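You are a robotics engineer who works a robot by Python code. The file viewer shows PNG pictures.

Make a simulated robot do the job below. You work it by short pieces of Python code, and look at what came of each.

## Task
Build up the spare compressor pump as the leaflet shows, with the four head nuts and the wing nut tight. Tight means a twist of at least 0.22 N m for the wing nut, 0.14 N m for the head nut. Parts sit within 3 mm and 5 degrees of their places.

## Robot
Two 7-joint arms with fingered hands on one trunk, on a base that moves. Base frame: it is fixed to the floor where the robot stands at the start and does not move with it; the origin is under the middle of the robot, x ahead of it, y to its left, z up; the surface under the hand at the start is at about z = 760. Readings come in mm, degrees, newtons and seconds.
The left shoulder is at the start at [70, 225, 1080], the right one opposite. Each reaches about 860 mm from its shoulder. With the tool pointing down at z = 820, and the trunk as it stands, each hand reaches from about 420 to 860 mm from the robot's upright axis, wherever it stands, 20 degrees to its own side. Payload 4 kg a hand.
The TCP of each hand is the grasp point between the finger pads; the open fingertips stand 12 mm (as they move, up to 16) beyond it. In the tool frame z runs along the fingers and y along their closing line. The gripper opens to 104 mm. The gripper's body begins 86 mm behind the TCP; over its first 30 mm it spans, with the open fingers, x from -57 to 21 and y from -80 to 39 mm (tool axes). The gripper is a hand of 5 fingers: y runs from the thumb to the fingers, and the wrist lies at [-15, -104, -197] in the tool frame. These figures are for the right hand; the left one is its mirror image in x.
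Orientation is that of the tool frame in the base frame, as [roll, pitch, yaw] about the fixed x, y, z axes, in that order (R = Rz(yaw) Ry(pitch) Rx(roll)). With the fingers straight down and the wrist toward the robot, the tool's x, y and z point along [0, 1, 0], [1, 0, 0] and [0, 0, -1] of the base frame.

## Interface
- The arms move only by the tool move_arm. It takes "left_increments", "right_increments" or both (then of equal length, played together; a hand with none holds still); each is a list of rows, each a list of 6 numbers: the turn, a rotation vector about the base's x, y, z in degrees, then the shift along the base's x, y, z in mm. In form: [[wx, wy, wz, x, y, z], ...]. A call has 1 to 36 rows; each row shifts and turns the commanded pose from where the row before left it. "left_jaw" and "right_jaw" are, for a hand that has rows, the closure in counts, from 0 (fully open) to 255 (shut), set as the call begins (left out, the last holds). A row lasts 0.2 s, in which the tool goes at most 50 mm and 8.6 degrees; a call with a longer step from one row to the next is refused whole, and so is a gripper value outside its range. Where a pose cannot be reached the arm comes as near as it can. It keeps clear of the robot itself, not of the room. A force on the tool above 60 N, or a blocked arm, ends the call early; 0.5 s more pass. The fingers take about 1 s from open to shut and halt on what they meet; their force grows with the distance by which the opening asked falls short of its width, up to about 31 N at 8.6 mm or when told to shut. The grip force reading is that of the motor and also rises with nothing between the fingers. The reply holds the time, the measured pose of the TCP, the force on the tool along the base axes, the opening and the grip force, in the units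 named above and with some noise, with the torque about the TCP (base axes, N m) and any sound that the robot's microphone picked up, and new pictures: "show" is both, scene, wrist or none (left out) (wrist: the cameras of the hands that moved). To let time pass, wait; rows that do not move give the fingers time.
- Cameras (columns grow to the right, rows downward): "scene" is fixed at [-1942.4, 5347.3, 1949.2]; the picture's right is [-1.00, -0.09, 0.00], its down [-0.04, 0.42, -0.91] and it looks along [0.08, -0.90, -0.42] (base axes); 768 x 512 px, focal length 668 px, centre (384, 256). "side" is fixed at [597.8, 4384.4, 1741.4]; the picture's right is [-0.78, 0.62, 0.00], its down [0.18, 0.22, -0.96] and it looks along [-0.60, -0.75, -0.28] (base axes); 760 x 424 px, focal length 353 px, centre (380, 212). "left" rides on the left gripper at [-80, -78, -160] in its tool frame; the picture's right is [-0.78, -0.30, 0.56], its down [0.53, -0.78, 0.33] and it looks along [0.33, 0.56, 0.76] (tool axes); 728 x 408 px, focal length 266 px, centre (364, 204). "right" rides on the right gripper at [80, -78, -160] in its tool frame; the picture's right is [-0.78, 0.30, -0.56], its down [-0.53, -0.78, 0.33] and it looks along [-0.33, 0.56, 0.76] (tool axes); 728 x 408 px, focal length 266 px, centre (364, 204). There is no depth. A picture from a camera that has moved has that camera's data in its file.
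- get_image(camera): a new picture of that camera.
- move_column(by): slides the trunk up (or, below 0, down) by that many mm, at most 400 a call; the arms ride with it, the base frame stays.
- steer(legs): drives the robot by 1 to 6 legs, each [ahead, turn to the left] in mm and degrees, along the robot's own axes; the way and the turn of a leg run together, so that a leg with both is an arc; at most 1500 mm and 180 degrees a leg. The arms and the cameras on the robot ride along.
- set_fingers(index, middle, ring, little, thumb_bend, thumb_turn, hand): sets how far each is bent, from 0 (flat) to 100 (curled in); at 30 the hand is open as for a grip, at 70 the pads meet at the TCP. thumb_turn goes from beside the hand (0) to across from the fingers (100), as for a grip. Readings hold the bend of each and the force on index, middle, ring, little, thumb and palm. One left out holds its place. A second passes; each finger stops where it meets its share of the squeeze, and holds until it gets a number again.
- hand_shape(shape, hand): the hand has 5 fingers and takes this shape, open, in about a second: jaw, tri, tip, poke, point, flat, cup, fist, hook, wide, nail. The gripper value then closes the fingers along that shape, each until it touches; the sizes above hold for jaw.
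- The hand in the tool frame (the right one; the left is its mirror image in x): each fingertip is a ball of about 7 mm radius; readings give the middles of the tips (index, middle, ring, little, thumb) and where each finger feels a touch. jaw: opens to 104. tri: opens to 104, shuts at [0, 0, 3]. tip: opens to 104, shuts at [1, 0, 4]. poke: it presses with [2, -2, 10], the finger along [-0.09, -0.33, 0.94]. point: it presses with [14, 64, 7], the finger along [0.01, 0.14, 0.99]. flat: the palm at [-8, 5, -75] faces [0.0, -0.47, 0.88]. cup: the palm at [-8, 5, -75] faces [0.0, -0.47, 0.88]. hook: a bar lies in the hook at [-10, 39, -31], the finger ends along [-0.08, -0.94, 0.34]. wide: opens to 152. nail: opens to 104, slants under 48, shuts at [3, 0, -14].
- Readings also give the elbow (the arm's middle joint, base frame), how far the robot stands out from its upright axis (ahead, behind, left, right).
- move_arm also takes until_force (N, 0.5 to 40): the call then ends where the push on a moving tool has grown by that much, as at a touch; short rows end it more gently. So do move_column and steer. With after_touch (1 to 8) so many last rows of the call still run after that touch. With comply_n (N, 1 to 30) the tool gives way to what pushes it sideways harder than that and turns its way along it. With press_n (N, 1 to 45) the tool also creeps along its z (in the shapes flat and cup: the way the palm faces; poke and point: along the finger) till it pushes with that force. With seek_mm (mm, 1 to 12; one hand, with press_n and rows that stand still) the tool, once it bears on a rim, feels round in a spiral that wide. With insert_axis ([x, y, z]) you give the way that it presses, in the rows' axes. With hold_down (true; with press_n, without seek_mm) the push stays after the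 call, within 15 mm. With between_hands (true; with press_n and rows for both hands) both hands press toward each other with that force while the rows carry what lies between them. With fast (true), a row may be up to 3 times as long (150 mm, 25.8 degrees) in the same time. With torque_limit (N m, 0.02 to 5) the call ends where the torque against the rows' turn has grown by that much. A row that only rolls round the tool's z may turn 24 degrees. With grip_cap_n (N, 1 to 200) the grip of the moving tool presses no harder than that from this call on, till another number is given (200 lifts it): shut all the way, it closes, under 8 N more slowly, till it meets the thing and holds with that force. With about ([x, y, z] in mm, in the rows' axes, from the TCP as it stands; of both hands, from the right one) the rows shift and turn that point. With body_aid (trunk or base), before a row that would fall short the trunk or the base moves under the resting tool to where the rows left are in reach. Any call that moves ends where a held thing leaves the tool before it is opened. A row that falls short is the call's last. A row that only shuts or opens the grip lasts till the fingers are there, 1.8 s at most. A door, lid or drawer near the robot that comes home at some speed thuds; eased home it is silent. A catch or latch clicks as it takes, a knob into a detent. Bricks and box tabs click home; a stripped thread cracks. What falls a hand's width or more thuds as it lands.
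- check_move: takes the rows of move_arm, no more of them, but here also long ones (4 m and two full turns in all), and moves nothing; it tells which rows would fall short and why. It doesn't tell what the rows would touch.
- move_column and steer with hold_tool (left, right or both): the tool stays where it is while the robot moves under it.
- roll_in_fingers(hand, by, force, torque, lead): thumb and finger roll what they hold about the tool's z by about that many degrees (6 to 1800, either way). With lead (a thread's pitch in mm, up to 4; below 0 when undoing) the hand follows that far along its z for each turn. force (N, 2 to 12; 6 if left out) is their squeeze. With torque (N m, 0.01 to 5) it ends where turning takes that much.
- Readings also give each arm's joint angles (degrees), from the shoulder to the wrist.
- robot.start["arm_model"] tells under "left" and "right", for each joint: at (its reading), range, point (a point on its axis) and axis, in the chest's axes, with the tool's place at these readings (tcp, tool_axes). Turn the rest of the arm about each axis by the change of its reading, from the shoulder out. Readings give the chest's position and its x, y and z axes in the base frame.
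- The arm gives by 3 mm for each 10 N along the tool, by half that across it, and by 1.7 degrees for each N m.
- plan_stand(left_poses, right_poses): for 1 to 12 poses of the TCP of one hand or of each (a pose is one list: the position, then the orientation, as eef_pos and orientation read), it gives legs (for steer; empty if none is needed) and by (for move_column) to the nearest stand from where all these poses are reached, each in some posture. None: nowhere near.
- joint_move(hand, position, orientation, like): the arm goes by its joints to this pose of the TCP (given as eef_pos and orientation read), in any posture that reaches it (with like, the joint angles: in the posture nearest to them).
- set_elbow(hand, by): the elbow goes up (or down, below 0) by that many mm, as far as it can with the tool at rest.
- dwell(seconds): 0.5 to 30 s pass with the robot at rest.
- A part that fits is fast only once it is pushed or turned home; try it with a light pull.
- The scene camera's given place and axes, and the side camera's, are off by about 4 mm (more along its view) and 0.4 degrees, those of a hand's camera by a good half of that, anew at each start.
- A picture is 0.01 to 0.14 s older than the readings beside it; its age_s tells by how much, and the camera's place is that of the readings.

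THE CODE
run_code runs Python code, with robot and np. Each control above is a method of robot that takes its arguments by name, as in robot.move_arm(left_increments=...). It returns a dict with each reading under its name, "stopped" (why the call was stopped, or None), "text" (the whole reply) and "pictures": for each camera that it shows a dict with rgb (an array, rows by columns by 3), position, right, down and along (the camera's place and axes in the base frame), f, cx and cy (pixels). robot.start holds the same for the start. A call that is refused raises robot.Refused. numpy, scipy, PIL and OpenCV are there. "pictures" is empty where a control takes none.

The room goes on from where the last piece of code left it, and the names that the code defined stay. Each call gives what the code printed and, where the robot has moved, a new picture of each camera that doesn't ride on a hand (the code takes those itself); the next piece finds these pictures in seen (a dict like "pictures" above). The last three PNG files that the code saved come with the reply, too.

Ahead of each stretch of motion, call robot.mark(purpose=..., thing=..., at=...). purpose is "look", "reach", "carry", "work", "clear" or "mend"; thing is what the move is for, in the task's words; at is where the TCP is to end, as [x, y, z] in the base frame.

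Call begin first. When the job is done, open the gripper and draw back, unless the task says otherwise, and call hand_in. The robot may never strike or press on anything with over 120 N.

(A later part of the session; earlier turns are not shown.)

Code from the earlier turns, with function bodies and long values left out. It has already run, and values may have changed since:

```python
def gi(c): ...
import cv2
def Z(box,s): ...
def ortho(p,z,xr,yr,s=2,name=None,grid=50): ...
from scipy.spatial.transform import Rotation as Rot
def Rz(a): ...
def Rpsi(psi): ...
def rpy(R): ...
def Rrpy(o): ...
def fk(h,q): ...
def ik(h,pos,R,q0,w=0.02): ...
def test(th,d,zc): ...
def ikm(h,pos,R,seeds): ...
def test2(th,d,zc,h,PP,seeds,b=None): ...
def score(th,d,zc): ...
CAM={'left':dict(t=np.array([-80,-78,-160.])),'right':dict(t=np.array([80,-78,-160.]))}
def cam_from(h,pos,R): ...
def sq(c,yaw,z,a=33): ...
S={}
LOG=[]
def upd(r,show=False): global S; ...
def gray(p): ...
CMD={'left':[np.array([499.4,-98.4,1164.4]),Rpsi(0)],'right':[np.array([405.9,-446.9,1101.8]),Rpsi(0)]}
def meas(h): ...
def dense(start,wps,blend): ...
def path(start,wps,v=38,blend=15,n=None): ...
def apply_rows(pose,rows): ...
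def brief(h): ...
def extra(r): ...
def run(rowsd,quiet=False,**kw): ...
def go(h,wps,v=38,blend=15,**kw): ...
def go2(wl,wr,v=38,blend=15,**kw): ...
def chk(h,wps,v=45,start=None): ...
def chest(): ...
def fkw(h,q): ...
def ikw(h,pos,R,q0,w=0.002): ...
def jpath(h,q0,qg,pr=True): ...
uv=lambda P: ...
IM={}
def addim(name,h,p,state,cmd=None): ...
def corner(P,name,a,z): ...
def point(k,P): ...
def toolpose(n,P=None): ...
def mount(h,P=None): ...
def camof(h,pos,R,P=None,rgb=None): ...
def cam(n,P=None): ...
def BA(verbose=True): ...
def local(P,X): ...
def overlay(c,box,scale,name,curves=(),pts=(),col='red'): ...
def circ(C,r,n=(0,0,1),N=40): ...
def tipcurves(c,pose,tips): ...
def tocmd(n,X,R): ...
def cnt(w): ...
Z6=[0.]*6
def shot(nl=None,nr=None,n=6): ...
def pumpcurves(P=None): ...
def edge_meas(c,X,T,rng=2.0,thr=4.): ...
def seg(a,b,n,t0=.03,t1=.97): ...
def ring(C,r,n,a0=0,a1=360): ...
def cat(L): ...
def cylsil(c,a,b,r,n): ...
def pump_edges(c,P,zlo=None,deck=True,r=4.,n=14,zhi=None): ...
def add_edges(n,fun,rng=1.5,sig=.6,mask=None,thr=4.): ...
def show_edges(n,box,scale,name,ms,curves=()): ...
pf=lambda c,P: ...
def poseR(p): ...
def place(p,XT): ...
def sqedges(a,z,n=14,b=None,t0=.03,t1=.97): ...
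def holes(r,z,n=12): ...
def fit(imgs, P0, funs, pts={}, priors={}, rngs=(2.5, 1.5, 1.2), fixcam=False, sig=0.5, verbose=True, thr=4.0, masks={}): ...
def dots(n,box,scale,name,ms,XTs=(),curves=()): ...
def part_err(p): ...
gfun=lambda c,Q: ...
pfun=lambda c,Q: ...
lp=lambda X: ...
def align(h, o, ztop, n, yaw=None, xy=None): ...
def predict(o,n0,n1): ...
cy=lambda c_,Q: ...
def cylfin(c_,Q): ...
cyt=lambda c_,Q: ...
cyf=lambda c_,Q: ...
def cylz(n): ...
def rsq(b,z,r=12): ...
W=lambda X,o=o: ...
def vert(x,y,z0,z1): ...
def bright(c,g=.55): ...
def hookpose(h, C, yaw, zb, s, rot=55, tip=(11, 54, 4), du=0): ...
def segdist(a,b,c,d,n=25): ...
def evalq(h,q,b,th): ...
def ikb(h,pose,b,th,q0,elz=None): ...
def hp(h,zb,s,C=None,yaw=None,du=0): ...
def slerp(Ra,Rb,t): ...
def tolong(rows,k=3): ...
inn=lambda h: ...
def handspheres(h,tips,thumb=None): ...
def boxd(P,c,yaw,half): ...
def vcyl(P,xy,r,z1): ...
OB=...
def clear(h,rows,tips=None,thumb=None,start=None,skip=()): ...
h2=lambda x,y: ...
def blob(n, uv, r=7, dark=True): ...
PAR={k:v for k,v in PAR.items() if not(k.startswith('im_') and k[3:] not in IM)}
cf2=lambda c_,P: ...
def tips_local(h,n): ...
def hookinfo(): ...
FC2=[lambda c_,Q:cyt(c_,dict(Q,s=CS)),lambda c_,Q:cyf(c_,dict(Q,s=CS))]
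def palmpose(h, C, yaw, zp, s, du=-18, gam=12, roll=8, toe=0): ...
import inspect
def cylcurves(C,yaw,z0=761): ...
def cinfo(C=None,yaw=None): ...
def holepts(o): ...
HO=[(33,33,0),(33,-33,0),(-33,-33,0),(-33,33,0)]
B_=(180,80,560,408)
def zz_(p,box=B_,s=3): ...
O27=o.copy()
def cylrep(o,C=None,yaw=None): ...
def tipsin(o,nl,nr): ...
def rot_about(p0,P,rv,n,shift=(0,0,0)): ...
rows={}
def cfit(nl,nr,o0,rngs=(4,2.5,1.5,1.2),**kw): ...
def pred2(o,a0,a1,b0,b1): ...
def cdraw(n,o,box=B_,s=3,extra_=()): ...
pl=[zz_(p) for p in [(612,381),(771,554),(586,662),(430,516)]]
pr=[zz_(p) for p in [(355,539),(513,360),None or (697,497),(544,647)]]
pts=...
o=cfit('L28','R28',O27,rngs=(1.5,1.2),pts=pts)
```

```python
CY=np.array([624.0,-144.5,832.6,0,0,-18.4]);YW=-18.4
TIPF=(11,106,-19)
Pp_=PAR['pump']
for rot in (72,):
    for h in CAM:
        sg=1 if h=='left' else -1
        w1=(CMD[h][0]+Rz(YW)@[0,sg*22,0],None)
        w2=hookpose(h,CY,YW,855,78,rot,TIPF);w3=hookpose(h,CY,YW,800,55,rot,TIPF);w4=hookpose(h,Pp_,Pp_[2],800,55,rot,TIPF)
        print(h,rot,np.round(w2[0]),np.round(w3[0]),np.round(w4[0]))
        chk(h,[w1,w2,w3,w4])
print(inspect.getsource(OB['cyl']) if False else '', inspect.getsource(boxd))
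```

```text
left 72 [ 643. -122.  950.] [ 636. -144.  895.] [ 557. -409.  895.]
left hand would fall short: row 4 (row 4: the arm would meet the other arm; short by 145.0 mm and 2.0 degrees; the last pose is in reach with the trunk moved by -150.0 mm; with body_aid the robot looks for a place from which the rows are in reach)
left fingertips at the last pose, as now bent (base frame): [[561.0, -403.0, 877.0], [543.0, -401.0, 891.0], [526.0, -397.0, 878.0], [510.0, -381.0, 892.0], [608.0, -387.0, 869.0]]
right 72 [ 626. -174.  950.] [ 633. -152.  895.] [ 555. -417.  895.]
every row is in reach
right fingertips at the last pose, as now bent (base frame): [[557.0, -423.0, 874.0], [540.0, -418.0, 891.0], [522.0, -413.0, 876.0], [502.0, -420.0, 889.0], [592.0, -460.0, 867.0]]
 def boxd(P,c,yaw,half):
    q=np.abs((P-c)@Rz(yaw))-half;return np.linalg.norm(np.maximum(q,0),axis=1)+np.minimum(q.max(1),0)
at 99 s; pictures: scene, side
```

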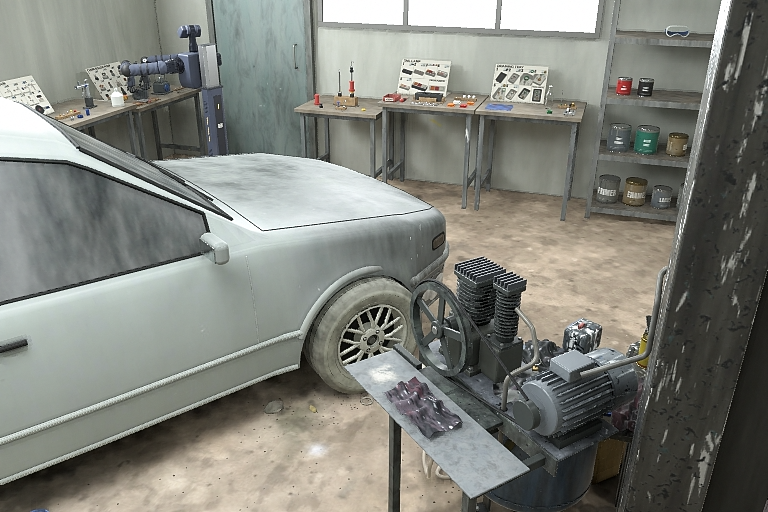

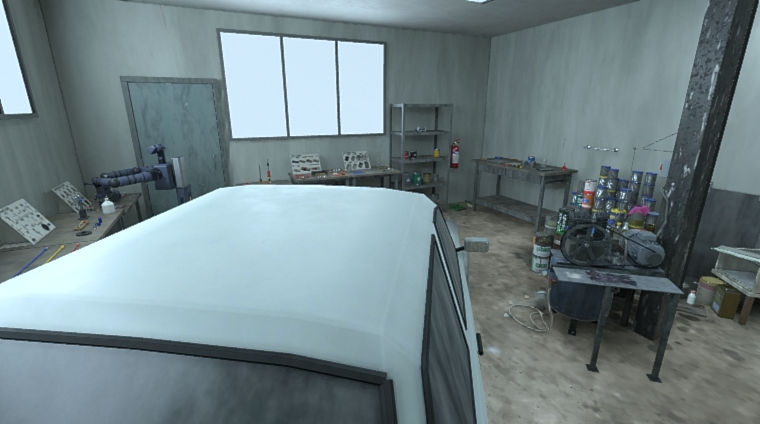

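```python
def lrows(h,wps,start=None):
    rows=[];pose=start or CMD[h]
    for w in wps:
        R=pose[1] if w[1] is None else w[1]
        rows.append([float(x) for x in np.r_[Rot.from_matrix(R@pose[1].T).as_rotvec(degrees=True),np.array(w[0])-pose[0]]]);pose=[np.array(w[0],float),R]
    return rows
def chk2(wl,wr): print(robot.check_move(left_increments=lrows('left',wl),right_increments=lrows('right',wr))['text'])
W={}
for h in CAM:
    sg=1 if h=='left' else -1
    W[h]=[(CMD[h][0]+Rz(YW)@[0,sg*22,0],None),hookpose(h,CY,YW,855,78,72,TIPF),hookpose(h,CY,YW,800,62,72,TIPF),hookpose(h,Pp_,Pp_[2],800,62,72,TIPF)]
chk2(W['left'],W['right'])
print([(j['range']) for j in robot.start['arm_model']['left']['joints']] if 'joints' in robot.start['arm_model']['left'] else robot.start['arm_model']['left'])
```

```text
every row is in reach
left fingertips at the last pose, as now bent (base frame): [[563.0, -397.0, 877.0], [545.0, -394.0, 891.0], [527.0, -391.0, 878.0], [512.0, -374.0, 892.0], [609.0, -380.0, 869.0]]
right fingertips at the last pose, as now bent (base frame): [[555.0, -430.0, 874.0], [538.0, -424.0, 891.0], [521.0, -420.0, 876.0], [501.0, -427.0, 889.0], [590.0, -467.0, 867.0]]
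{'at': [124.69, 0.53, -81.5, 76.01, -94.33, 97.66, -104.97], 'range': [[-66.0, 170.0], [-23.0, 147.0], [-147.0, 147.0], [2.0, 144.0], [-164.0, 164.0], [-115.0, 115.0], [-172.0, 172.0]], 'point': [[69.8, 155.2, 0.0], [69.8, 225.2, 0.0], [151.2, 226.2, 56.4], [339.6, 208.6, 190.4], [368.3, 118.6, 226.7], [394.6, -83.2, 281.7], [427.7, -83.2, 237.7]], 'axis': [[0.0, -1.0, 0.0002], [-0.5692, 0.0002, 0.8222], [-0.8222, -0.0094, -0.5692], [0.5641, -0.1479, -0.8124], [-0.1245, 0.9573, -0.2608], [0.7713, 0.2587, 0.5815], [-0.602, 0.0001, 0.7985]], 'slides': [False, False, False, False, False, False, False], 'tcp': [499.0, -98.3, 84.4], 'tool_axes': [[-0.0003, 1.0, -0.0003], [1.0, 0.0003, 0.0002], [0.0002, -0.0003, -1.0]]}
at 99 s; pictures: scene, side
```

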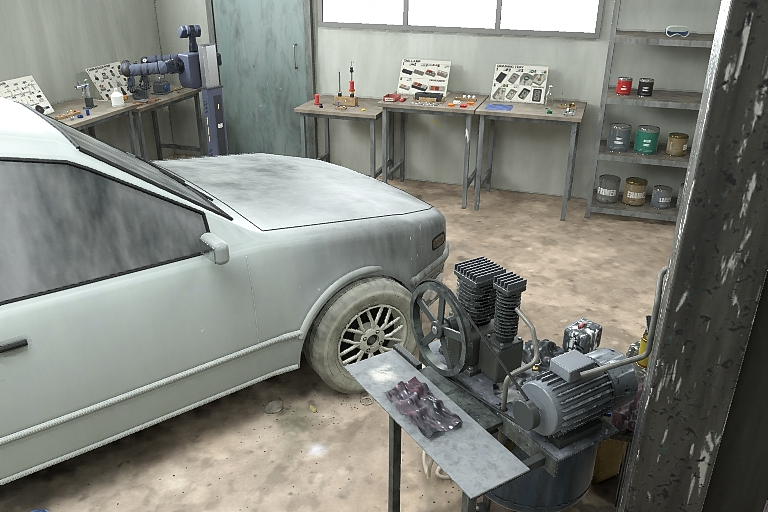

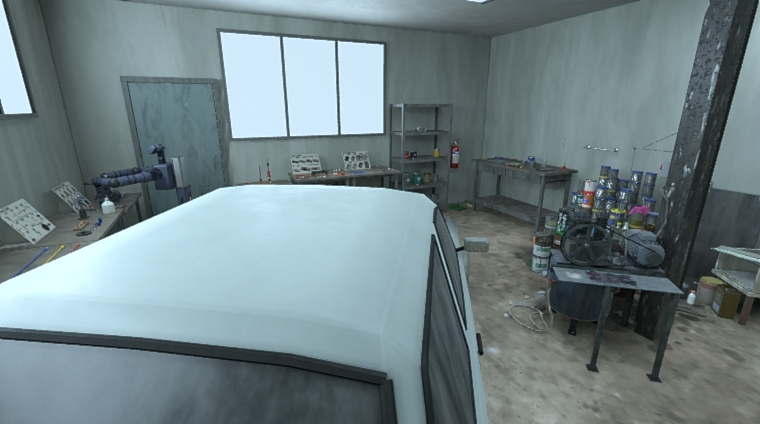

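```python
W={}
for h in CAM:
    sg=1 if h=='left' else -1
    W[h]=[(CMD[h][0]+Rz(YW)@[0,sg*24,0],None),(CMD[h][0]+Rz(YW)@[0,sg*24,35],None),hookpose(h,CY,YW,832,80,72,TIPF)]
q=ikw('right',*W['right'][-1],S['right_joint angles']);print(q)
robot.mark(purpose='mend',thing='cylinder',at=[float(x) for x in W['right'][-1][0]])
go2(W['left'],W['right'],v=25,blend=8)
for h in CAM: upd(robot.hand_shape(shape='flat',hand=h))
for h in CAM: print(h,S[h+'_fingertips'],S[h+'_bend'])
cinfo()
shot('L29','R29',3)
for n,h in (('L29','left'),('R29','right')):
    c=cam(n);overlay(c,(0,0,728,408),2,n+'.png',cylcurves(CY,YW)+[(x,'yellow') for hh,nn in(('left','L29'),('right','R29')) for x in tipcurves(c,toolpose(nn),S[hh+'_fingertips'])])
```

```text
(array([ 85.3,   3.4, -78.3,  54. , 107.3, -74.8, 125.7]), np.float64(0.004326937450553588), np.float64(26.356476336075545))
left t 101.6 pos [634.7, -137.4, 936.6] cmd [ 643.6 -120.3  926.9] rpy [-105.0, 0.7, 161.6] F [-0.4, -0.2, -0.1] T [0.04, 0.04, -0.02] 
  w 39.9 gf 0.1 [0.0, 0.0, 0.1, 0.1, 0.0, 0.1] q [80.7, 56.4, -75.1, 88.5, -67.2, 71.0, -50.6] el [506.0, 282.4, 1051.9] chest z 1079.6
right t 101.6 pos [625.5, -156.5, 932.7] cmd [ 625.2 -175.7  926.9] rpy [-105.1, -0.3, -17.9] F [0.0, 0.3, 0.1] T [-0.01, 0.01, 0.0] 
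  w 39.9 gf 0.2 [0.0, 0.1, 0.0, 0.0, 0.0, 0.0] q [86.8, 2.9, -81.8, 54.7, 112.7, -71.1, 125.2] el [267.8, -399.7, 1064.3] chest z 1079.6
  >> left joints allow a turn about the tool's z of: [80.0, -290.0] | right joints allow a turn about the tool's z of: [30.0, -180.0]
left [[-12.8, 96.8, -25.8], [11.3, 105.7, -19.1], [32.0, 98.5, -24.5], [54.4, 75.9, -35.6], [-42.0, 56.4, -47.2]] [0.0, 0.0, 0.0, 0.0, 32.0, 0.0]
right [[10.7, 92.9, -21.1], [-11.3, 102.3, -15.9], [-31.5, 94.5, -20.4], [-53.8, 69.8, -31.7], [41.5, 56.2, -46.2]] [4.0, 3.0, 3.0, 10.0, 33.0, 8.0]
left t 103.4 tcp [7.9, 10.1, 936.7] [-105.1, 0.7, 161.7] F [-0.8, 0.2, -0.2] T [-0.03, 0.02, 0.03] [0.0, 0.0, 0.0, 0.0, 0.1, 0.0] 
    tips [[-12.8, 96.8, -25.8], [11.3, 105.7, -19.1], [32.0, 98.5, -24.5], [54.4, 75.9, -35.6]] 
    cyl  [[21.7, 60.3, 850.1], [-2.3, 56.1, 839.5], [-23.1, 59.4, 847.6], [-45.8, 64.2, 872.0]]
right t 103.4 tcp [5.0, -10.9, 932.4] [-105.3, -0.3, -17.8] F [0.3, 0.2, -0.6] T [-0.01, 0.01, -0.01] [0.0, 0.0, 0.0, 0.0, 0.1, 0.1] 
    tips [[10.7, 92.9, -21.1], [-11.3, 102.3, -15.9], [-31.5, 94.5, -20.4], [-53.8, 69.8, -31.7]] 
    cyl  [[16.6, -55.6, 848.4], [-5.4, -53.3, 837.9], [-25.6, -55.8, 846.5], [-48.0, -60.4, 873.2]]
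at 103 s; pictures: scene, side, L29.png, R29.png
```

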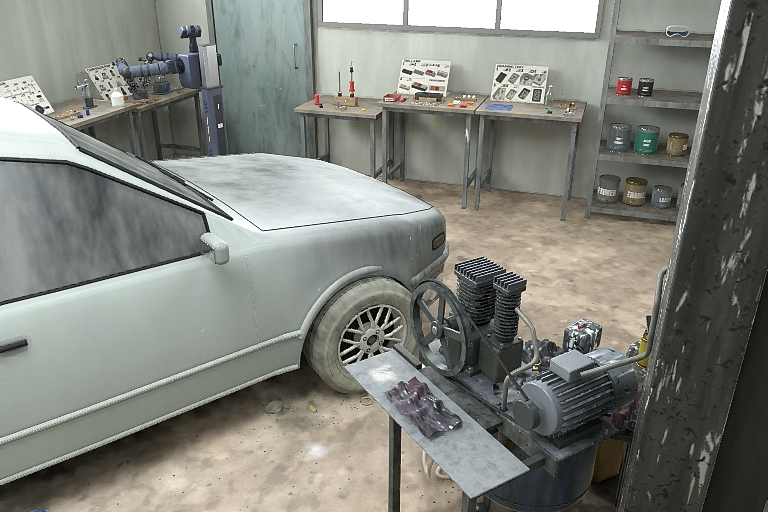

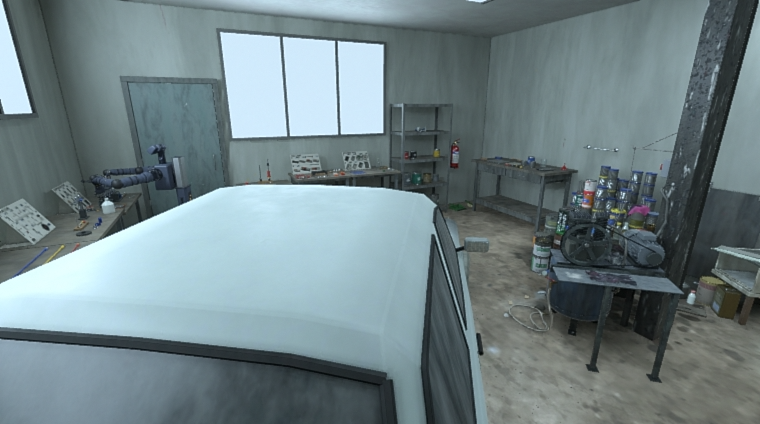

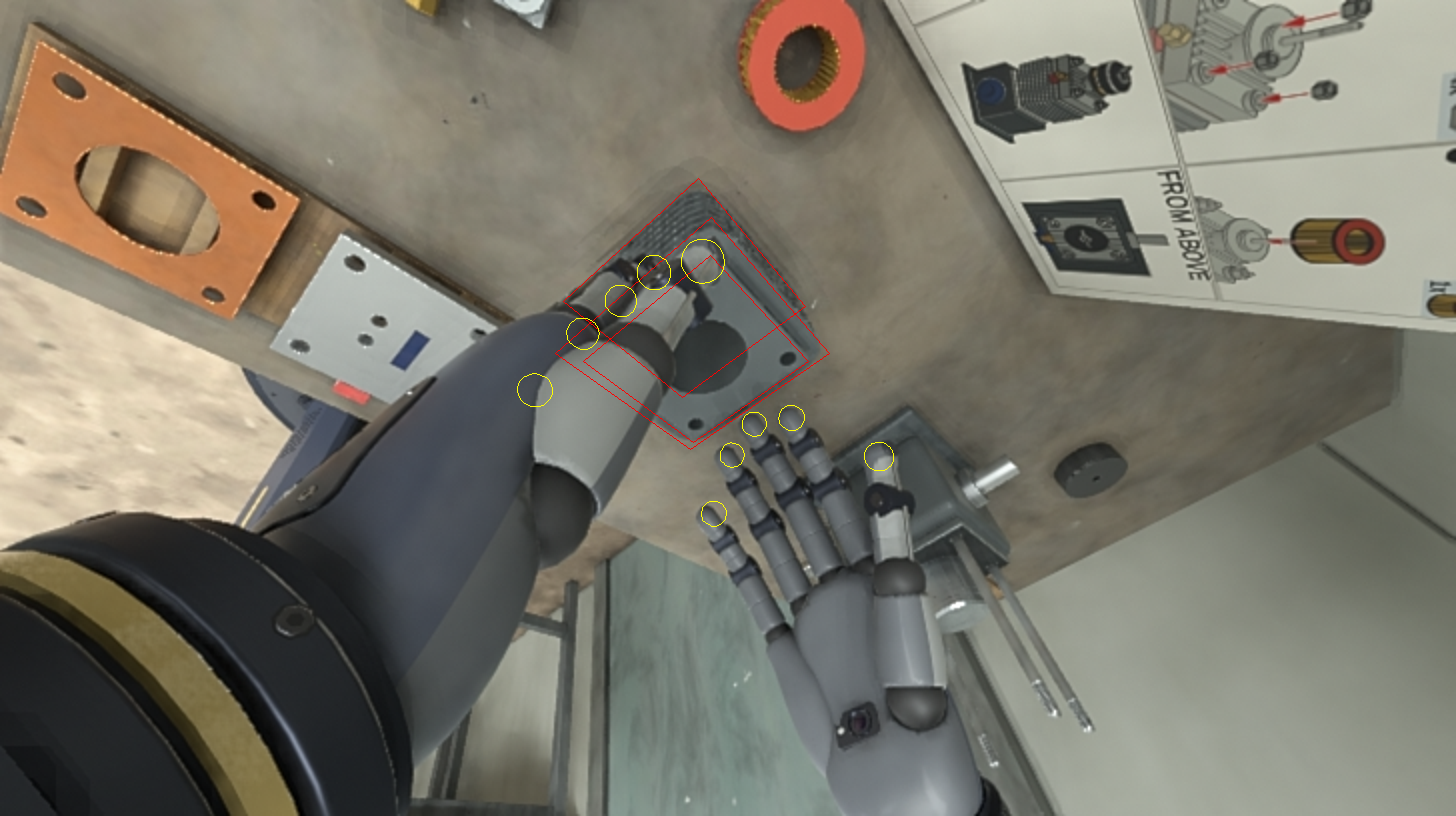

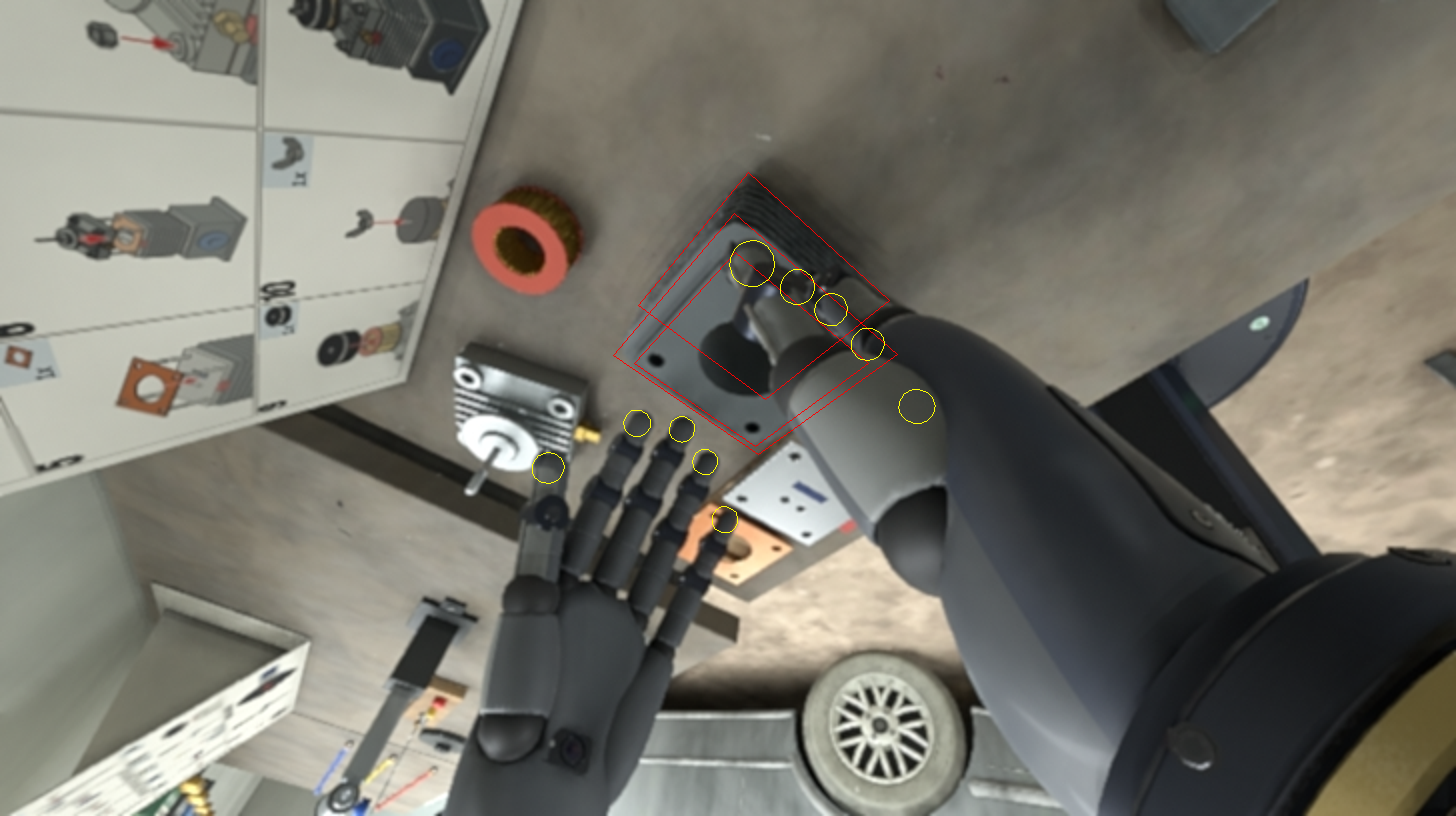

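```python
for h in CAM: CMD[h]=meas(h)
Q,ms=fit(['L29','R29'],{'o':CY},{'L29':FC2,'R29':FC2},rngs=(2.5,1.5,1.2),priors={'o':(CY,np.array([3,3,.3,.05,.05,1]))})
CY=Q['o'].copy();YW=CY[5];TIPF=(11.3,105.7,-19.1)
W={h:[hookpose(h,CY,YW,834,68,75,TIPF),hookpose(h,CY,YW,799,67,75,TIPF)] for h in CAM}
n=7;rows={}
for h in CAM:
    sg=1 if h=='left' else -1
    rows[h]=path(CMD[h],W[h],25,6,n)+[[0,0,0,*map(float,Rz(YW)@[0,-sg*d,0])] for d in (5,5,4,3,2)]+[Z6]*2
robot.mark(purpose='reach',thing='cylinder',at=[float(x) for x in apply_rows(CMD['right'],rows['right'])[0]])
run(rows,quiet=True);cinfo()
```

```text
o [625.04, -145.06, 832.41, 0.0, -0.01, -18.65] +- [0.74, 0.78, 0.35, 0.05, 0.05, 0.17]
im_L29 [-0.27, -0.2, 0.48, -0.05, -0.0, -0.03] +- [0.74, 0.78, 0.57, 0.13, 0.11, 0.12]
im_R29 [0.16, 0.27, 0.68, 0.02, 0.04, 0.03] +- [0.74, 0.79, 0.67, 0.12, 0.12, 0.12]
med res px 0.12
  >> left_mean force: [1.78, 6.06, 0.92] | left_touch: [[-11.6, 94.5, -20.5], [11.0, 106.1, -17.0], [33.1, 95.5, -19.8], -, -] | right_mean force: [-2.57, -5.88, 0.64] | right_touch: [[10.0, 95.2, -19.6], [-11.5, 105.8, -16.4], [-32.8, 96.6, -19.5], -, -] | left joints allow a turn about the tool's z of: [80.0, -300.0] | right joints allow a turn about the tool's z of: [20.0, -160.0]
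left t 106.7 tcp [10.5, 7.1, 895.2] [-106.2, 0.2, 161.1] F [-0.3, 6.3, 0.9] T [0.68, 0.02, -0.07] [1.3, 4.3, 1.8, 0.0, 0.0, 0.0] 
    tips [[-12.8, 96.8, -25.8], [10.3, 107.5, -20.8], [33.4, 98.7, -23.7], [54.4, 75.9, -35.6]] 
    cyl  [[23.8, 58.8, 809.5], [0.7, 57.1, 797.7], [-22.4, 57.5, 806.9], [-43.5, 62.7, 832.1]]
    touch [[-1.2, -5.7, 0.7], [-0.7, -4.0, 0.3], [0.3, -4.6, 2.0], None] [None]
right t 106.7 tcp [11.5, -5.1, 895.1] [-106.3, -0.1, -18.7] F [-0.6, -6.4, 0.6] T [-0.67, 0.06, 0.04] [1.7, 3.8, 1.5, 0.0, 0.1, 0.0] 
    tips [[11.4, 97.3, -24.8], [-11.3, 108.5, -21.3], [-32.6, 98.1, -25.5], [-54.8, 75.8, -35.6]] 
    cyl  [[23.0, -56.3, 808.7], [0.3, -56.0, 796.9], [-21.0, -57.1, 808.0], [-43.2, -60.5, 832.2]]
    touch [[-1.4, 5.6, 0.6], [-0.2, 5.5, 1.2], [-0.2, 6.2, -0.2], None] [None]
at 107 s; pictures: scene, side
```

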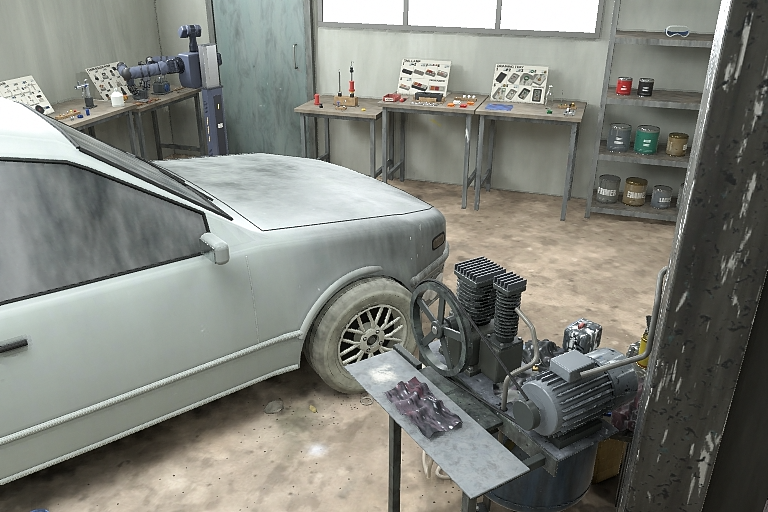

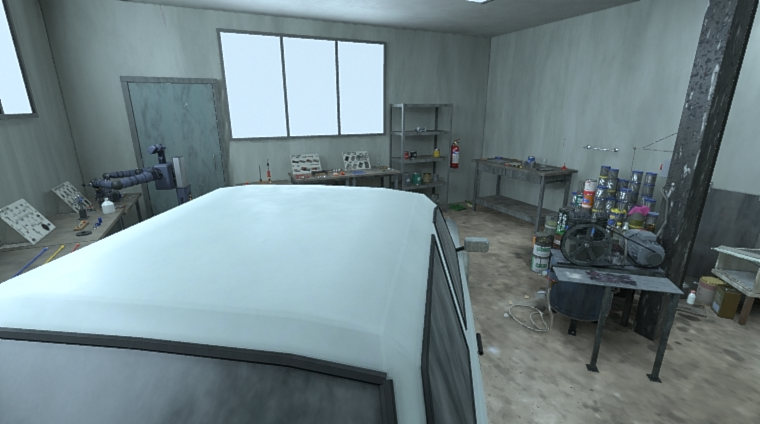

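```python
def sqrows(h,d,a,n,dz=0,yaw=None):
    sg=1 if h=='left' else -1;Ry_=Rz(YW if yaw is None else yaw)
    return [[*map(float,Ry_@[-sg*a/n,0,0]),*map(float,Ry_@[0,-sg*d/n,dz/n])] for i in range(n)]
for h in CAM: print(rpy(apply_rows(CMD[h],sqrows(h,10,3.3,4))[1]))
rows={h:sqrows(h,10,3.3,4)+[Z6]+[[0,0,0,0,0,2.]]*5+[Z6]*3 for h in CAM}
assert all(abs(rpy(apply_rows(CMD[h],rows[h])[1])[0]+101.7)<.5 for h in CAM)
robot.mark(purpose='carry',thing='cylinder',at=[float(x) for x in apply_rows(CMD['right'],rows['right'])[0]])
run(rows,quiet=True);cinfo()
shot('L30','R30',1)
o=cfit('L30','R30',CY+[0,0,3,0,0,0]);O30=o.copy();cylrep(o);tipsin(o,'L30','R30')
B2=(260,60,480,280)
cdraw('L30',o,B2,5);cdraw('R30',o,B2,5)
```

```text
[-101.7    0.   161.4]
[-101.7    0.   -18.6]
  >> left_mean force: [7.53, 21.17, -9.24] | left_touch: [[-12.3, 95.3, -20.4], [9.7, 106.4, -17.2], [31.6, 96.0, -20.2], -, -] | right_mean force: [-8.41, -20.91, -8.98] | right_touch: [[11.6, 94.9, -20.0], [-10.9, 106.0, -16.9], [-33.2, 96.9, -19.8], -, -] | left joints allow a turn about the tool's z of: [80.0, -290.0] | right joints allow a turn about the tool's z of: [20.0, -160.0]
left t 109.8 tcp [14.1, 6.6, 896.0] [-105.7, 0.1, 161.5] F [0.4, 22.5, -9.2] T [1.8, -0.13, -0.23] [7.6, 11.9, 4.8, 0.1, 0.0, 0.0] 
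    tips [[-12.8, 96.8, -25.8], [10.3, 107.5, -20.8], [32.7, 98.2, -23.7], [54.4, 75.9, -35.6]] 
    cyl  [[26.9, 57.7, 809.8], [3.8, 55.7, 798.1], [-18.6, 55.9, 807.8], [-40.3, 61.3, 832.5]]
    touch [[-0.5, -5.6, -0.0], [0.6, -3.8, 0.1], [1.1, -4.0, 1.2], None] [None]
right t 109.8 tcp [15.0, -5.3, 899.2] [-105.6, 0.2, -18.9] F [-1.3, -22.5, -9.0] T [-1.72, 0.01, 0.23] [5.5, 11.4, 6.1, 0.0, 0.0, 0.0] 
    tips [[11.7, 96.0, -24.3], [-11.0, 107.7, -20.7], [-31.6, 97.8, -24.5], [-54.8, 75.8, -35.6]] 
    cyl  [[26.1, -54.6, 813.2], [3.4, -54.2, 801.1], [-17.2, -55.1, 811.7], [-40.3, -59.8, 836.0]]
    touch [[-0.1, 4.4, -0.1], [0.1, 4.1, 0.6], [-1.6, 4.8, -0.4], None] [None]
o [628.27, -145.16, 833.16, 0.87, 1.02, -17.98] +- [0.88, 0.92, 0.74, 0.31, 0.43, 0.18]
im_L30 [-0.53, -0.53, -0.1, 0.02, 0.04, 0.04] +- [0.88, 0.93, 0.67, 0.12, 0.13, 0.12]
im_R30 [0.53, 0.53, 0.1, -0.02, -0.04, -0.04] +- [0.88, 0.93, 0.67, 0.12, 0.13, 0.12]
med res px 0.17
top [3.1, 0.9, 833.2] com [2.3, 1.3, 797.2] bottom [1.5, 1.6, 761.2] tilt(u,v) [0.5 1.2] yaw -17.98 corners z [761.0, 760.3, 762.1, 762.9]
left tips in cyl frame [[24.9, 55.3, -22.6], [2.1, 53.5, -34.7], [-20.5, 54.0, -25.5], [-42.7, 59.9, -1.3]]
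right tips in cyl frame [[24.4, -55.8, -19.8], [2.0, -55.1, -32.5], [-18.9, -55.7, -22.3], [-42.6, -59.9, 1.4]]
at 110 s; pictures: scene, side, L30.png, R30.png
```

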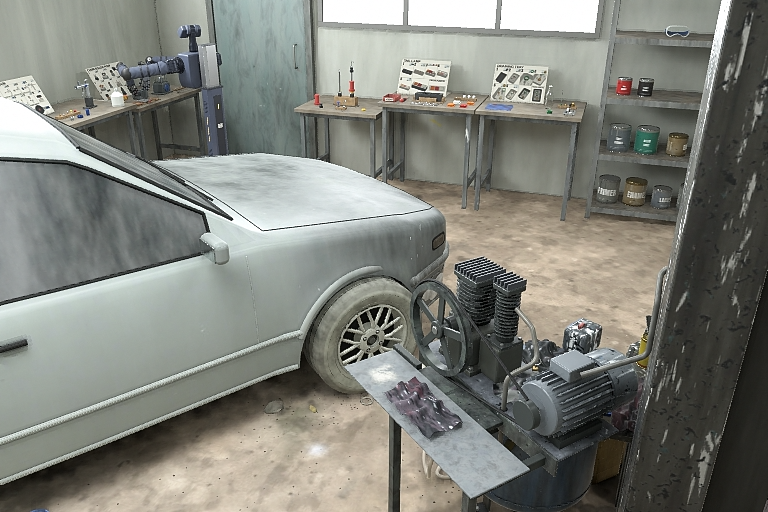

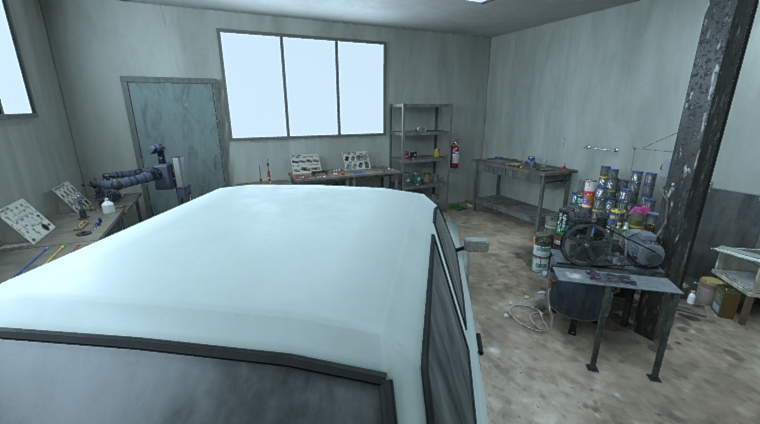

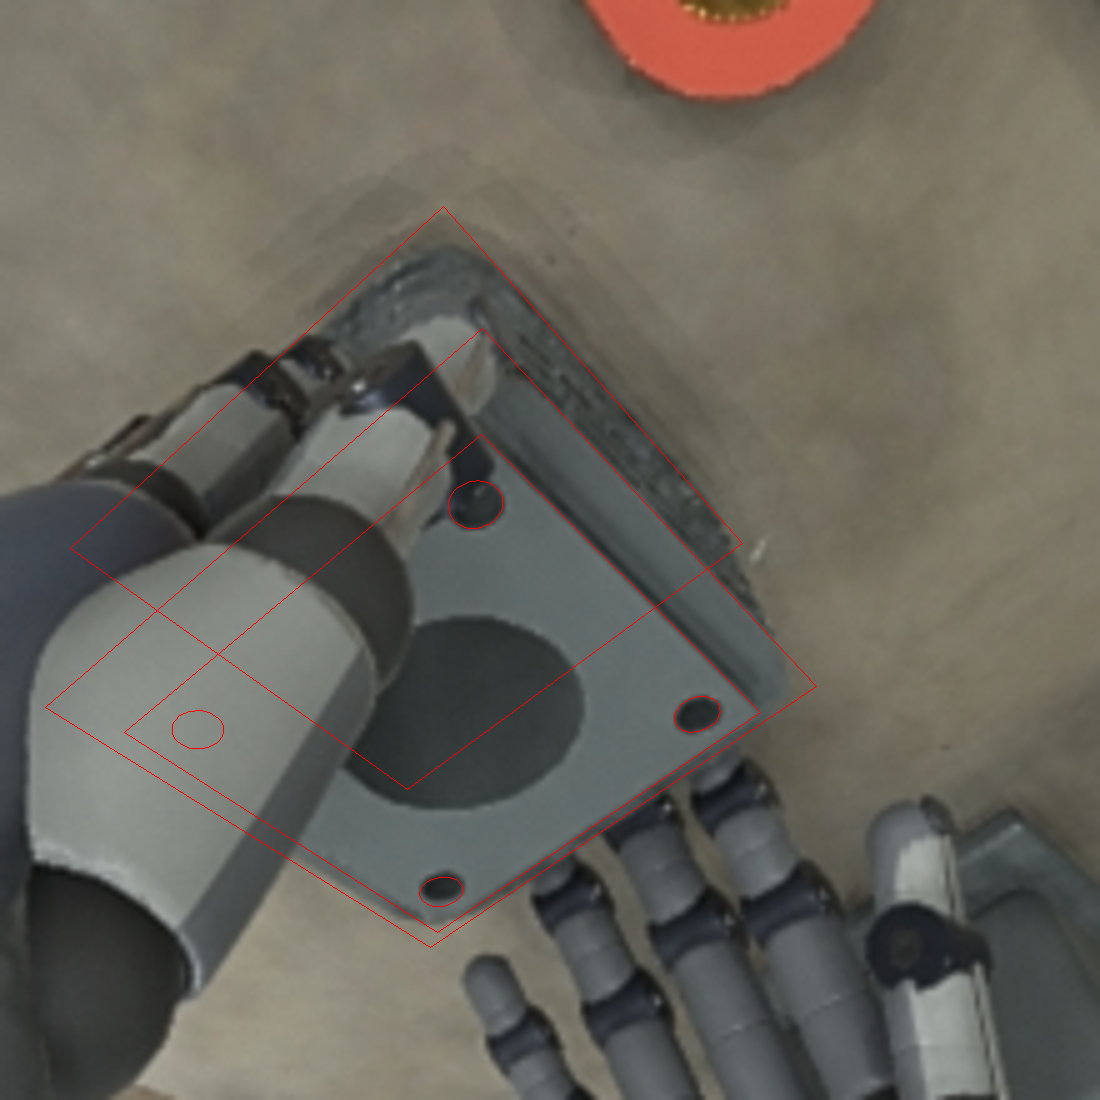

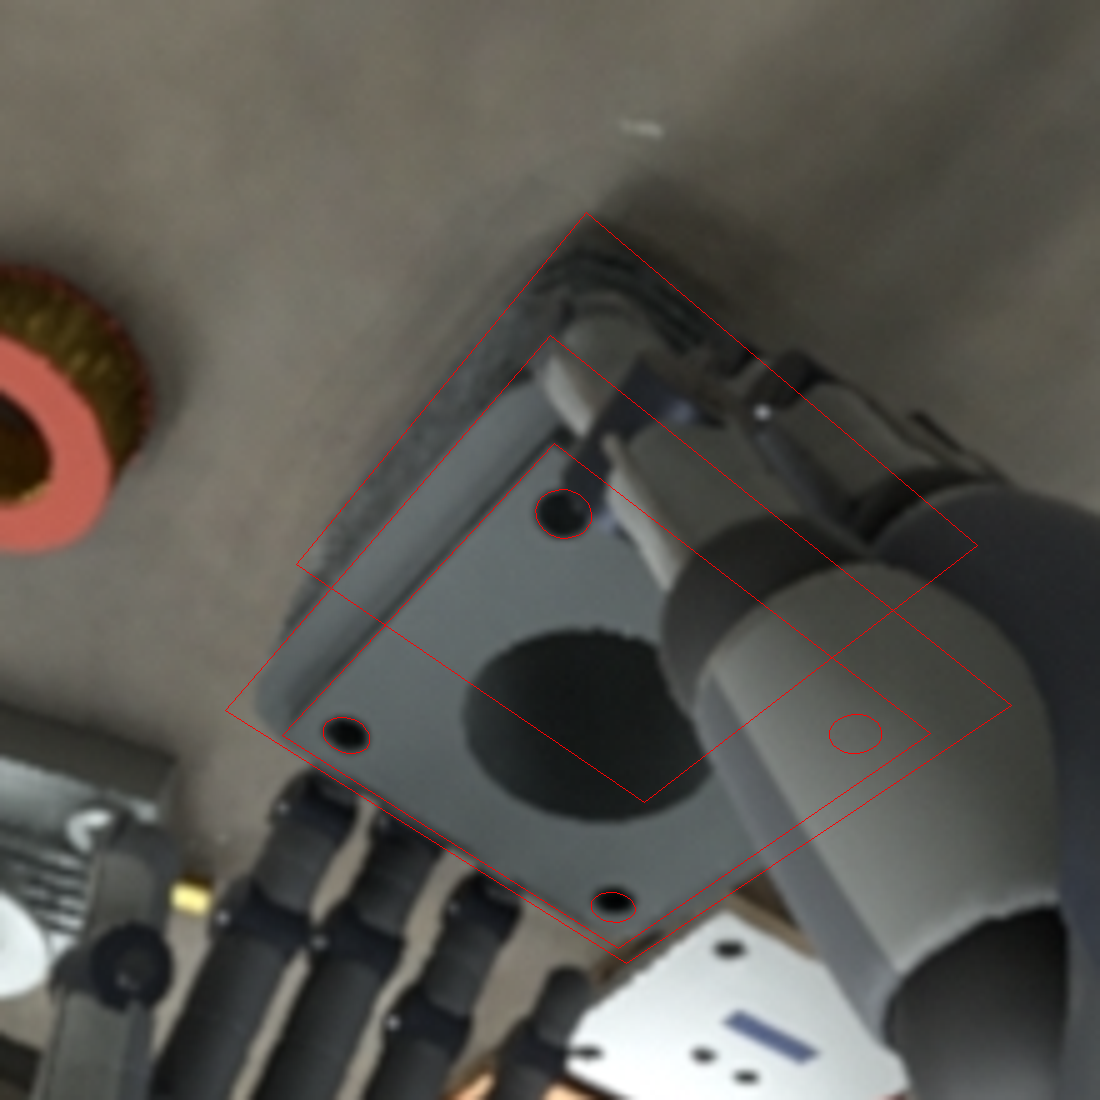

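```python
rows={h:sqrows(h,11,3.6,4)+[Z6]+[[0,0,0,0,0,d] for d in (2.,3,4,4,3)]+[Z6]*4 for h in CAM}
robot.mark(purpose='carry',thing='cylinder',at=[float(x) for x in np.array(S['right_eef_pos'])+[0,0,14]])
run(rows,quiet=True);cinfo()
shot('L31','R31',1)
o=cfit('L31','R31',pred2(O30,'L30','L31','R30','R31'));O31=o.copy();cylrep(o);tipsin(o,'L31','R31')
cdraw('L31',o,B2,4);cdraw('R31',o,B2,4)
for h in CAM: print(S[h+'_joint angles'],S[h+'_elbow'],S['chest position'])
```

```text
>> left_mean force: [13.05, 35.72, -12.1] | left_touch: [[-11.9, 94.6, -20.1], [11.2, 106.7, -17.5], [32.6, 96.7, -19.8], -, -] | right_mean force: [-13.22, -36.03, -11.57] | right_touch: [[11.2, 95.8, -21.0], [-11.1, 106.8, -17.4], [-33.3, 96.9, -21.3], -, -] | left joints allow a turn about the tool's z of: [70.0, -290.0] | right joints allow a turn about the tool's z of: [20.0, -160.0]
left t 113.1 tcp [17.1, 6.6, 907.6] [-104.9, 0.1, 161.3] F [0.9, 38.0, -12.1] T [3.08, -0.19, -0.39] [12.8, 16.5, 9.6, 0.0, 0.1, 0.0] 
    tips [[-11.9, 95.8, -24.6], [10.9, 107.0, -21.4], [33.3, 97.8, -23.8], [54.4, 75.9, -35.6]] 
    cyl  [[29.2, 55.0, 821.4], [6.4, 54.8, 809.7], [-16.0, 54.7, 819.2], [-37.2, 60.5, 843.3]]
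    touch [[-0.0, -4.7, 0.0], [-0.3, -3.8, -0.7], [0.7, -4.1, 0.0], None] [None]
right t 113.1 tcp [18.2, -6.4, 907.1] [-105.0, 0.2, -19.2] F [-1.0, -38.4, -11.6] T [-3.1, -0.03, 0.45] [9.7, 17.3, 12.4, 0.0, 0.1, 0.0] 
    tips [[11.5, 97.0, -25.0], [-10.6, 107.2, -22.3], [-32.7, 97.9, -25.0], [-54.8, 75.8, -35.6]] 
    cyl  [[28.9, -55.7, 819.8], [6.7, -55.5, 809.4], [-15.3, -55.5, 819.1], [-37.4, -59.8, 843.3]]
    touch [[-0.3, 4.2, 0.1], [-0.5, 4.8, -0.9], [-0.6, 3.8, 0.0], None] [None]
o [629.51, -147.11, 841.19, -0.07, -0.4, -18.81] +- [0.75, 0.95, 0.72, 0.25, 0.24, 0.15]
im_L31 [0.12, -0.63, -0.38, -0.02, -0.04, 0.01] +- [0.74, 0.96, 0.7, 0.12, 0.13, 0.11]
im_R31 [-0.12, 0.63, 0.38, 0.02, 0.04, -0.01] +- [0.74, 0.96, 0.7, 0.12, 0.13, 0.11]
med res px 0.13
top [4.9, -0.5, 841.2] com [5.2, -0.5, 805.2] bottom [5.4, -0.4, 769.2] tilt(u,v) [ 0.1 -0.4] yaw -18.81 corners z [769.9, 769.8, 769.2, 769.3]
left tips in cyl frame [[24.4, 55.1, -18.9], [1.5, 54.8, -30.4], [-20.8, 54.7, -20.8], [-41.9, 60.4, 3.4]]
right tips in cyl frame [[24.4, -54.6, -20.7], [2.2, -54.5, -31.0], [-19.8, -54.5, -21.0], [-41.7, -58.8, 3.3]]
[77.9, 54.6, -75.8, 85.9, -67.9, 69.0, -53.2] [507.0, 273.7, 1046.3] [30.5, -8.3, 1082.7]
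[83.6, 0.5, -80.3, 50.0, 109.9, -70.5, 123.3] [269.2, -385.0, 1049.8] [30.5, -8.3, 1082.7]
at 113 s; pictures: scene, side, L31.png, R31.png
```

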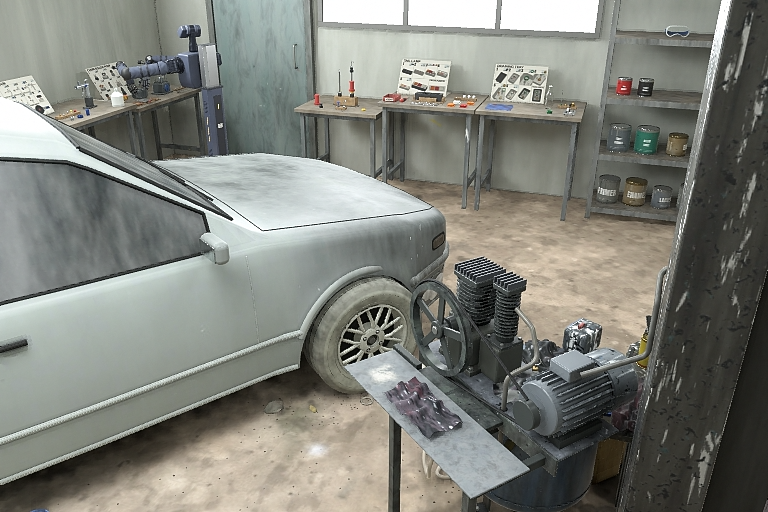

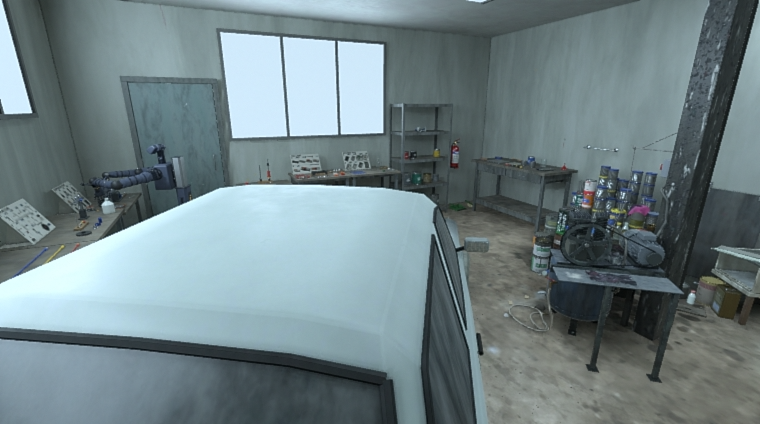

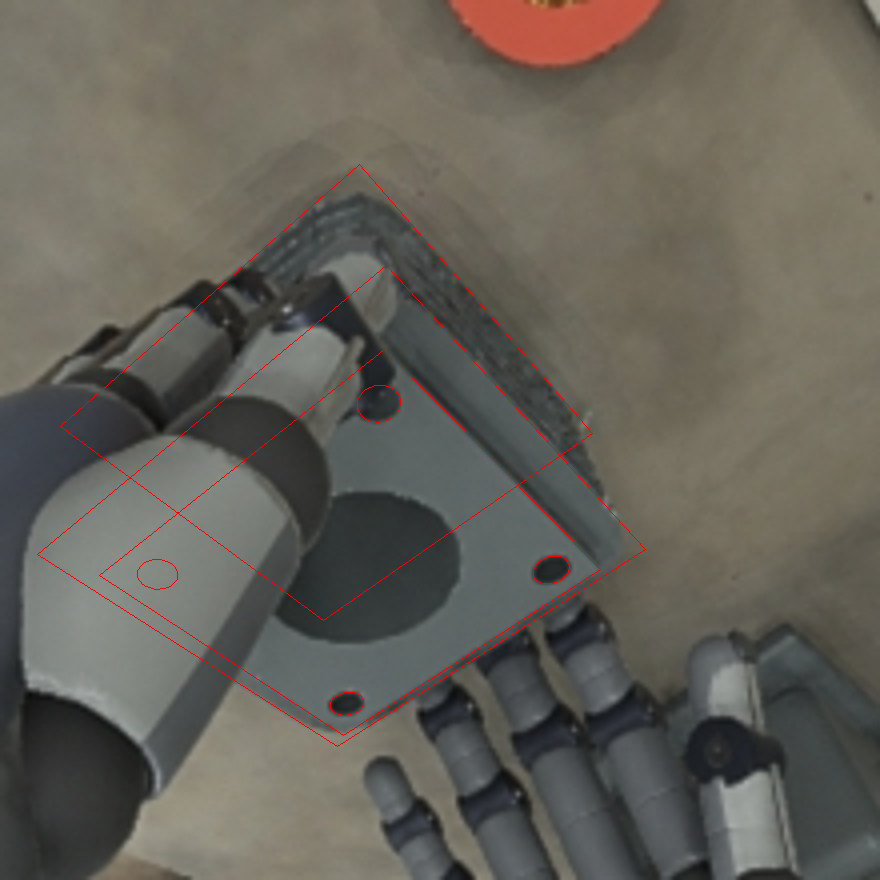

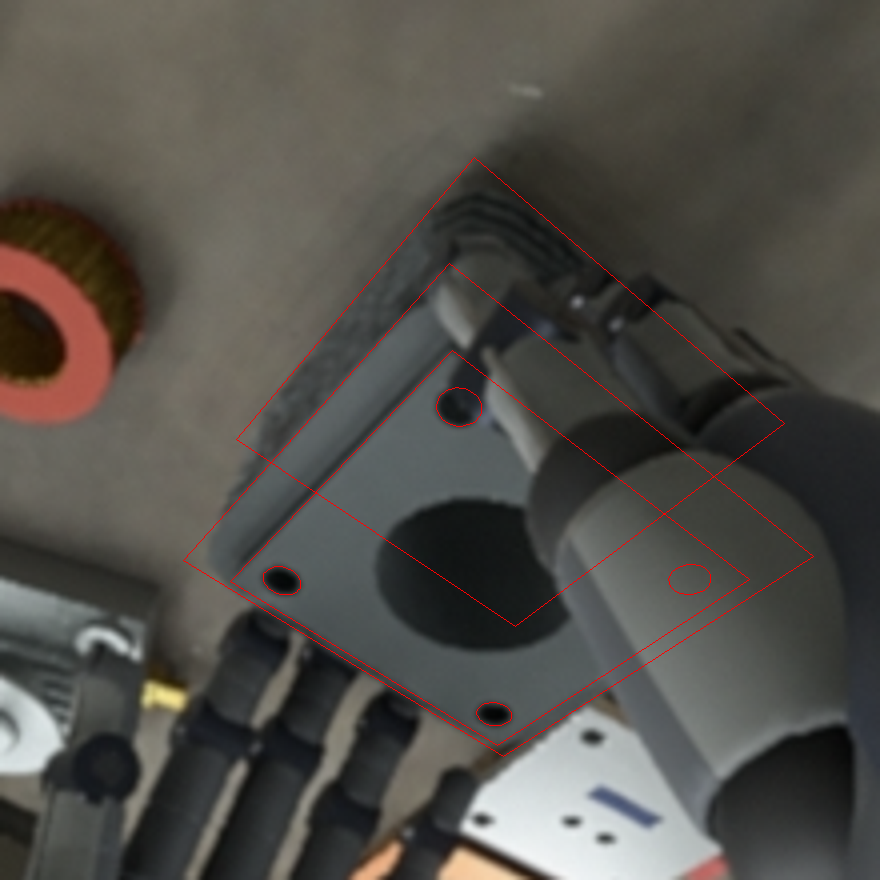

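```python
rows={h:sqrows(h,4.5,1.4,3,dz=3) for h in CAM}
run(rows,quiet=True)
shot('L32','R32',1);t32=S['time']
o=cfit('L32','R32',pred2(O31,'L31','L32','R31','R32'),verbose=False);O32=o.copy();cylrep(o);tipsin(o,'L32','R32')
upd(robot.dwell(seconds=2));cinfo()
shot('L33','R33',3)
o=cfit('L33','R33',pred2(O32,'L32','L33','R32','R33'),verbose=False);O33=o.copy();cylrep(o);tipsin(o,'L33','R33')
def shift(a,b,box):
    A=cv2.cvtColor(IM[a]['rgb'],cv2.COLOR_RGB2GRAY).astype(np.float32);B=cv2.cvtColor(IM[b]['rgb'],cv2.COLOR_RGB2GRAY).astype(np.float32)
    m=np.zeros(A.shape,np.uint8);m[box[1]:box[3],box[0]:box[2]]=1
    Wm=np.eye(2,3,dtype=np.float32);cc,Wm=cv2.findTransformECC(A[box[1]:box[3],box[0]:box[2]],B[box[1]:box[3],box[0]:box[2]],Wm,cv2.MOTION_TRANSLATION,(3,100,1e-6),None,1);return np.round(Wm[:,2],2),round(cc,3)
BL=(388,192,408,210);BR=(320,196,340,214)
for a,b in(('31','32'),('32','33')): print(a,b,shift('L'+a,'L'+b,BL),shift('R'+a,'R'+b,BR))
```

```text
>> left_touch: [[-12.5, 96.1, -22.3], [11.7, 107.4, -17.4], [32.5, 96.8, -20.9], -, -] | right_touch: [[12.8, 94.7, -20.4], [-10.3, 106.7, -18.6], [-32.3, 97.9, -21.0], -, -] | left joints allow a turn about the tool's z of: [80.0, -290.0] | right joints allow a turn about the tool's z of: [20.0, -160.0]
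top [6.0, -1.6, 842.6] com [6.4, -1.5, 806.6] bottom [6.8, -1.4, 770.6] tilt(u,v) [ 0.2 -0.6] yaw -17.52 corners z [771.6, 771.4, 770.5, 770.7]
left tips in cyl frame [[23.2, 55.1, -21.8], [1.6, 54.3, -31.4], [-20.1, 55.7, -21.4], [-41.5, 60.9, 2.7]]
right tips in cyl frame [[23.8, -54.3, -18.7], [2.3, -54.3, -30.8], [-20.2, -54.5, -21.4], [-42.4, -58.3, 4.4]]
left t 116.2 tcp [17.6, 6.5, 908.7] [-104.8, 0.0, 161.6] F [1.2, 44.6, -12.6] T [3.56, -0.23, -0.46] [15.7, 17.7, 11.7, 0.1, 0.0, 0.1] 
    tips [[-11.5, 96.2, -24.1], [10.0, 108.2, -22.2], [31.9, 99.0, -24.7], [54.4, 75.9, -35.6]] 
    cyl  [[28.9, 54.5, 821.8], [7.4, 55.6, 809.8], [-14.5, 55.6, 819.3], [-37.0, 60.1, 844.4]]
    touch [[0.1, -3.2, 0.9], [0.4, -4.1, 0.0], [0.0, -3.7, 0.6], None] [None]
right t 116.2 tcp [18.6, -7.3, 909.5] [-105.2, 0.5, -19.0] F [-1.4, -44.8, -11.1] T [-3.64, -0.05, 0.57] [11.6, 17.1, 16.3, 0.1, 0.0, 0.0] 
    tips [[11.3, 96.1, -24.8], [-10.9, 108.2, -22.3], [-32.5, 98.2, -24.4], [-54.8, 75.8, -35.6]] 
    cyl  [[28.8, -56.5, 823.2], [6.5, -57.1, 811.0], [-15.0, -56.4, 821.4], [-37.1, -61.2, 846.2]]
    touch [[-0.6, 3.9, -0.2], [-0.2, 4.7, -0.1], [-0.9, 4.3, 1.0], None] [None]
top [6.0, -1.3, 842.5] com [6.3, -1.3, 806.5] bottom [6.7, -1.3, 770.5] tilt(u,v) [-0.1 -0.5] yaw -18.85 corners z [771.3, 771.3, 770.6, 770.5]
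left tips in cyl frame [[23.4, 54.5, -20.2], [1.8, 55.5, -32.1], [-20.0, 55.4, -22.4], [-42.4, 59.8, 2.8]]
right tips in cyl frame [[24.4, -55.0, -19.5], [2.0, -55.6, -31.5], [-19.5, -55.0, -20.9], [-41.4, -59.9, 4.0]]
31 32 (array([ 0.6, -0.7], dtype=float32), 0.988) (array([0.4, 0.5], dtype=float32), 0.914)
32 33 (array([-0.5,  1.1], dtype=float32), 0.973) (array([-0.8, -0.4], dtype=float32), 0.945)
at 116 s; pictures: scene, side
```

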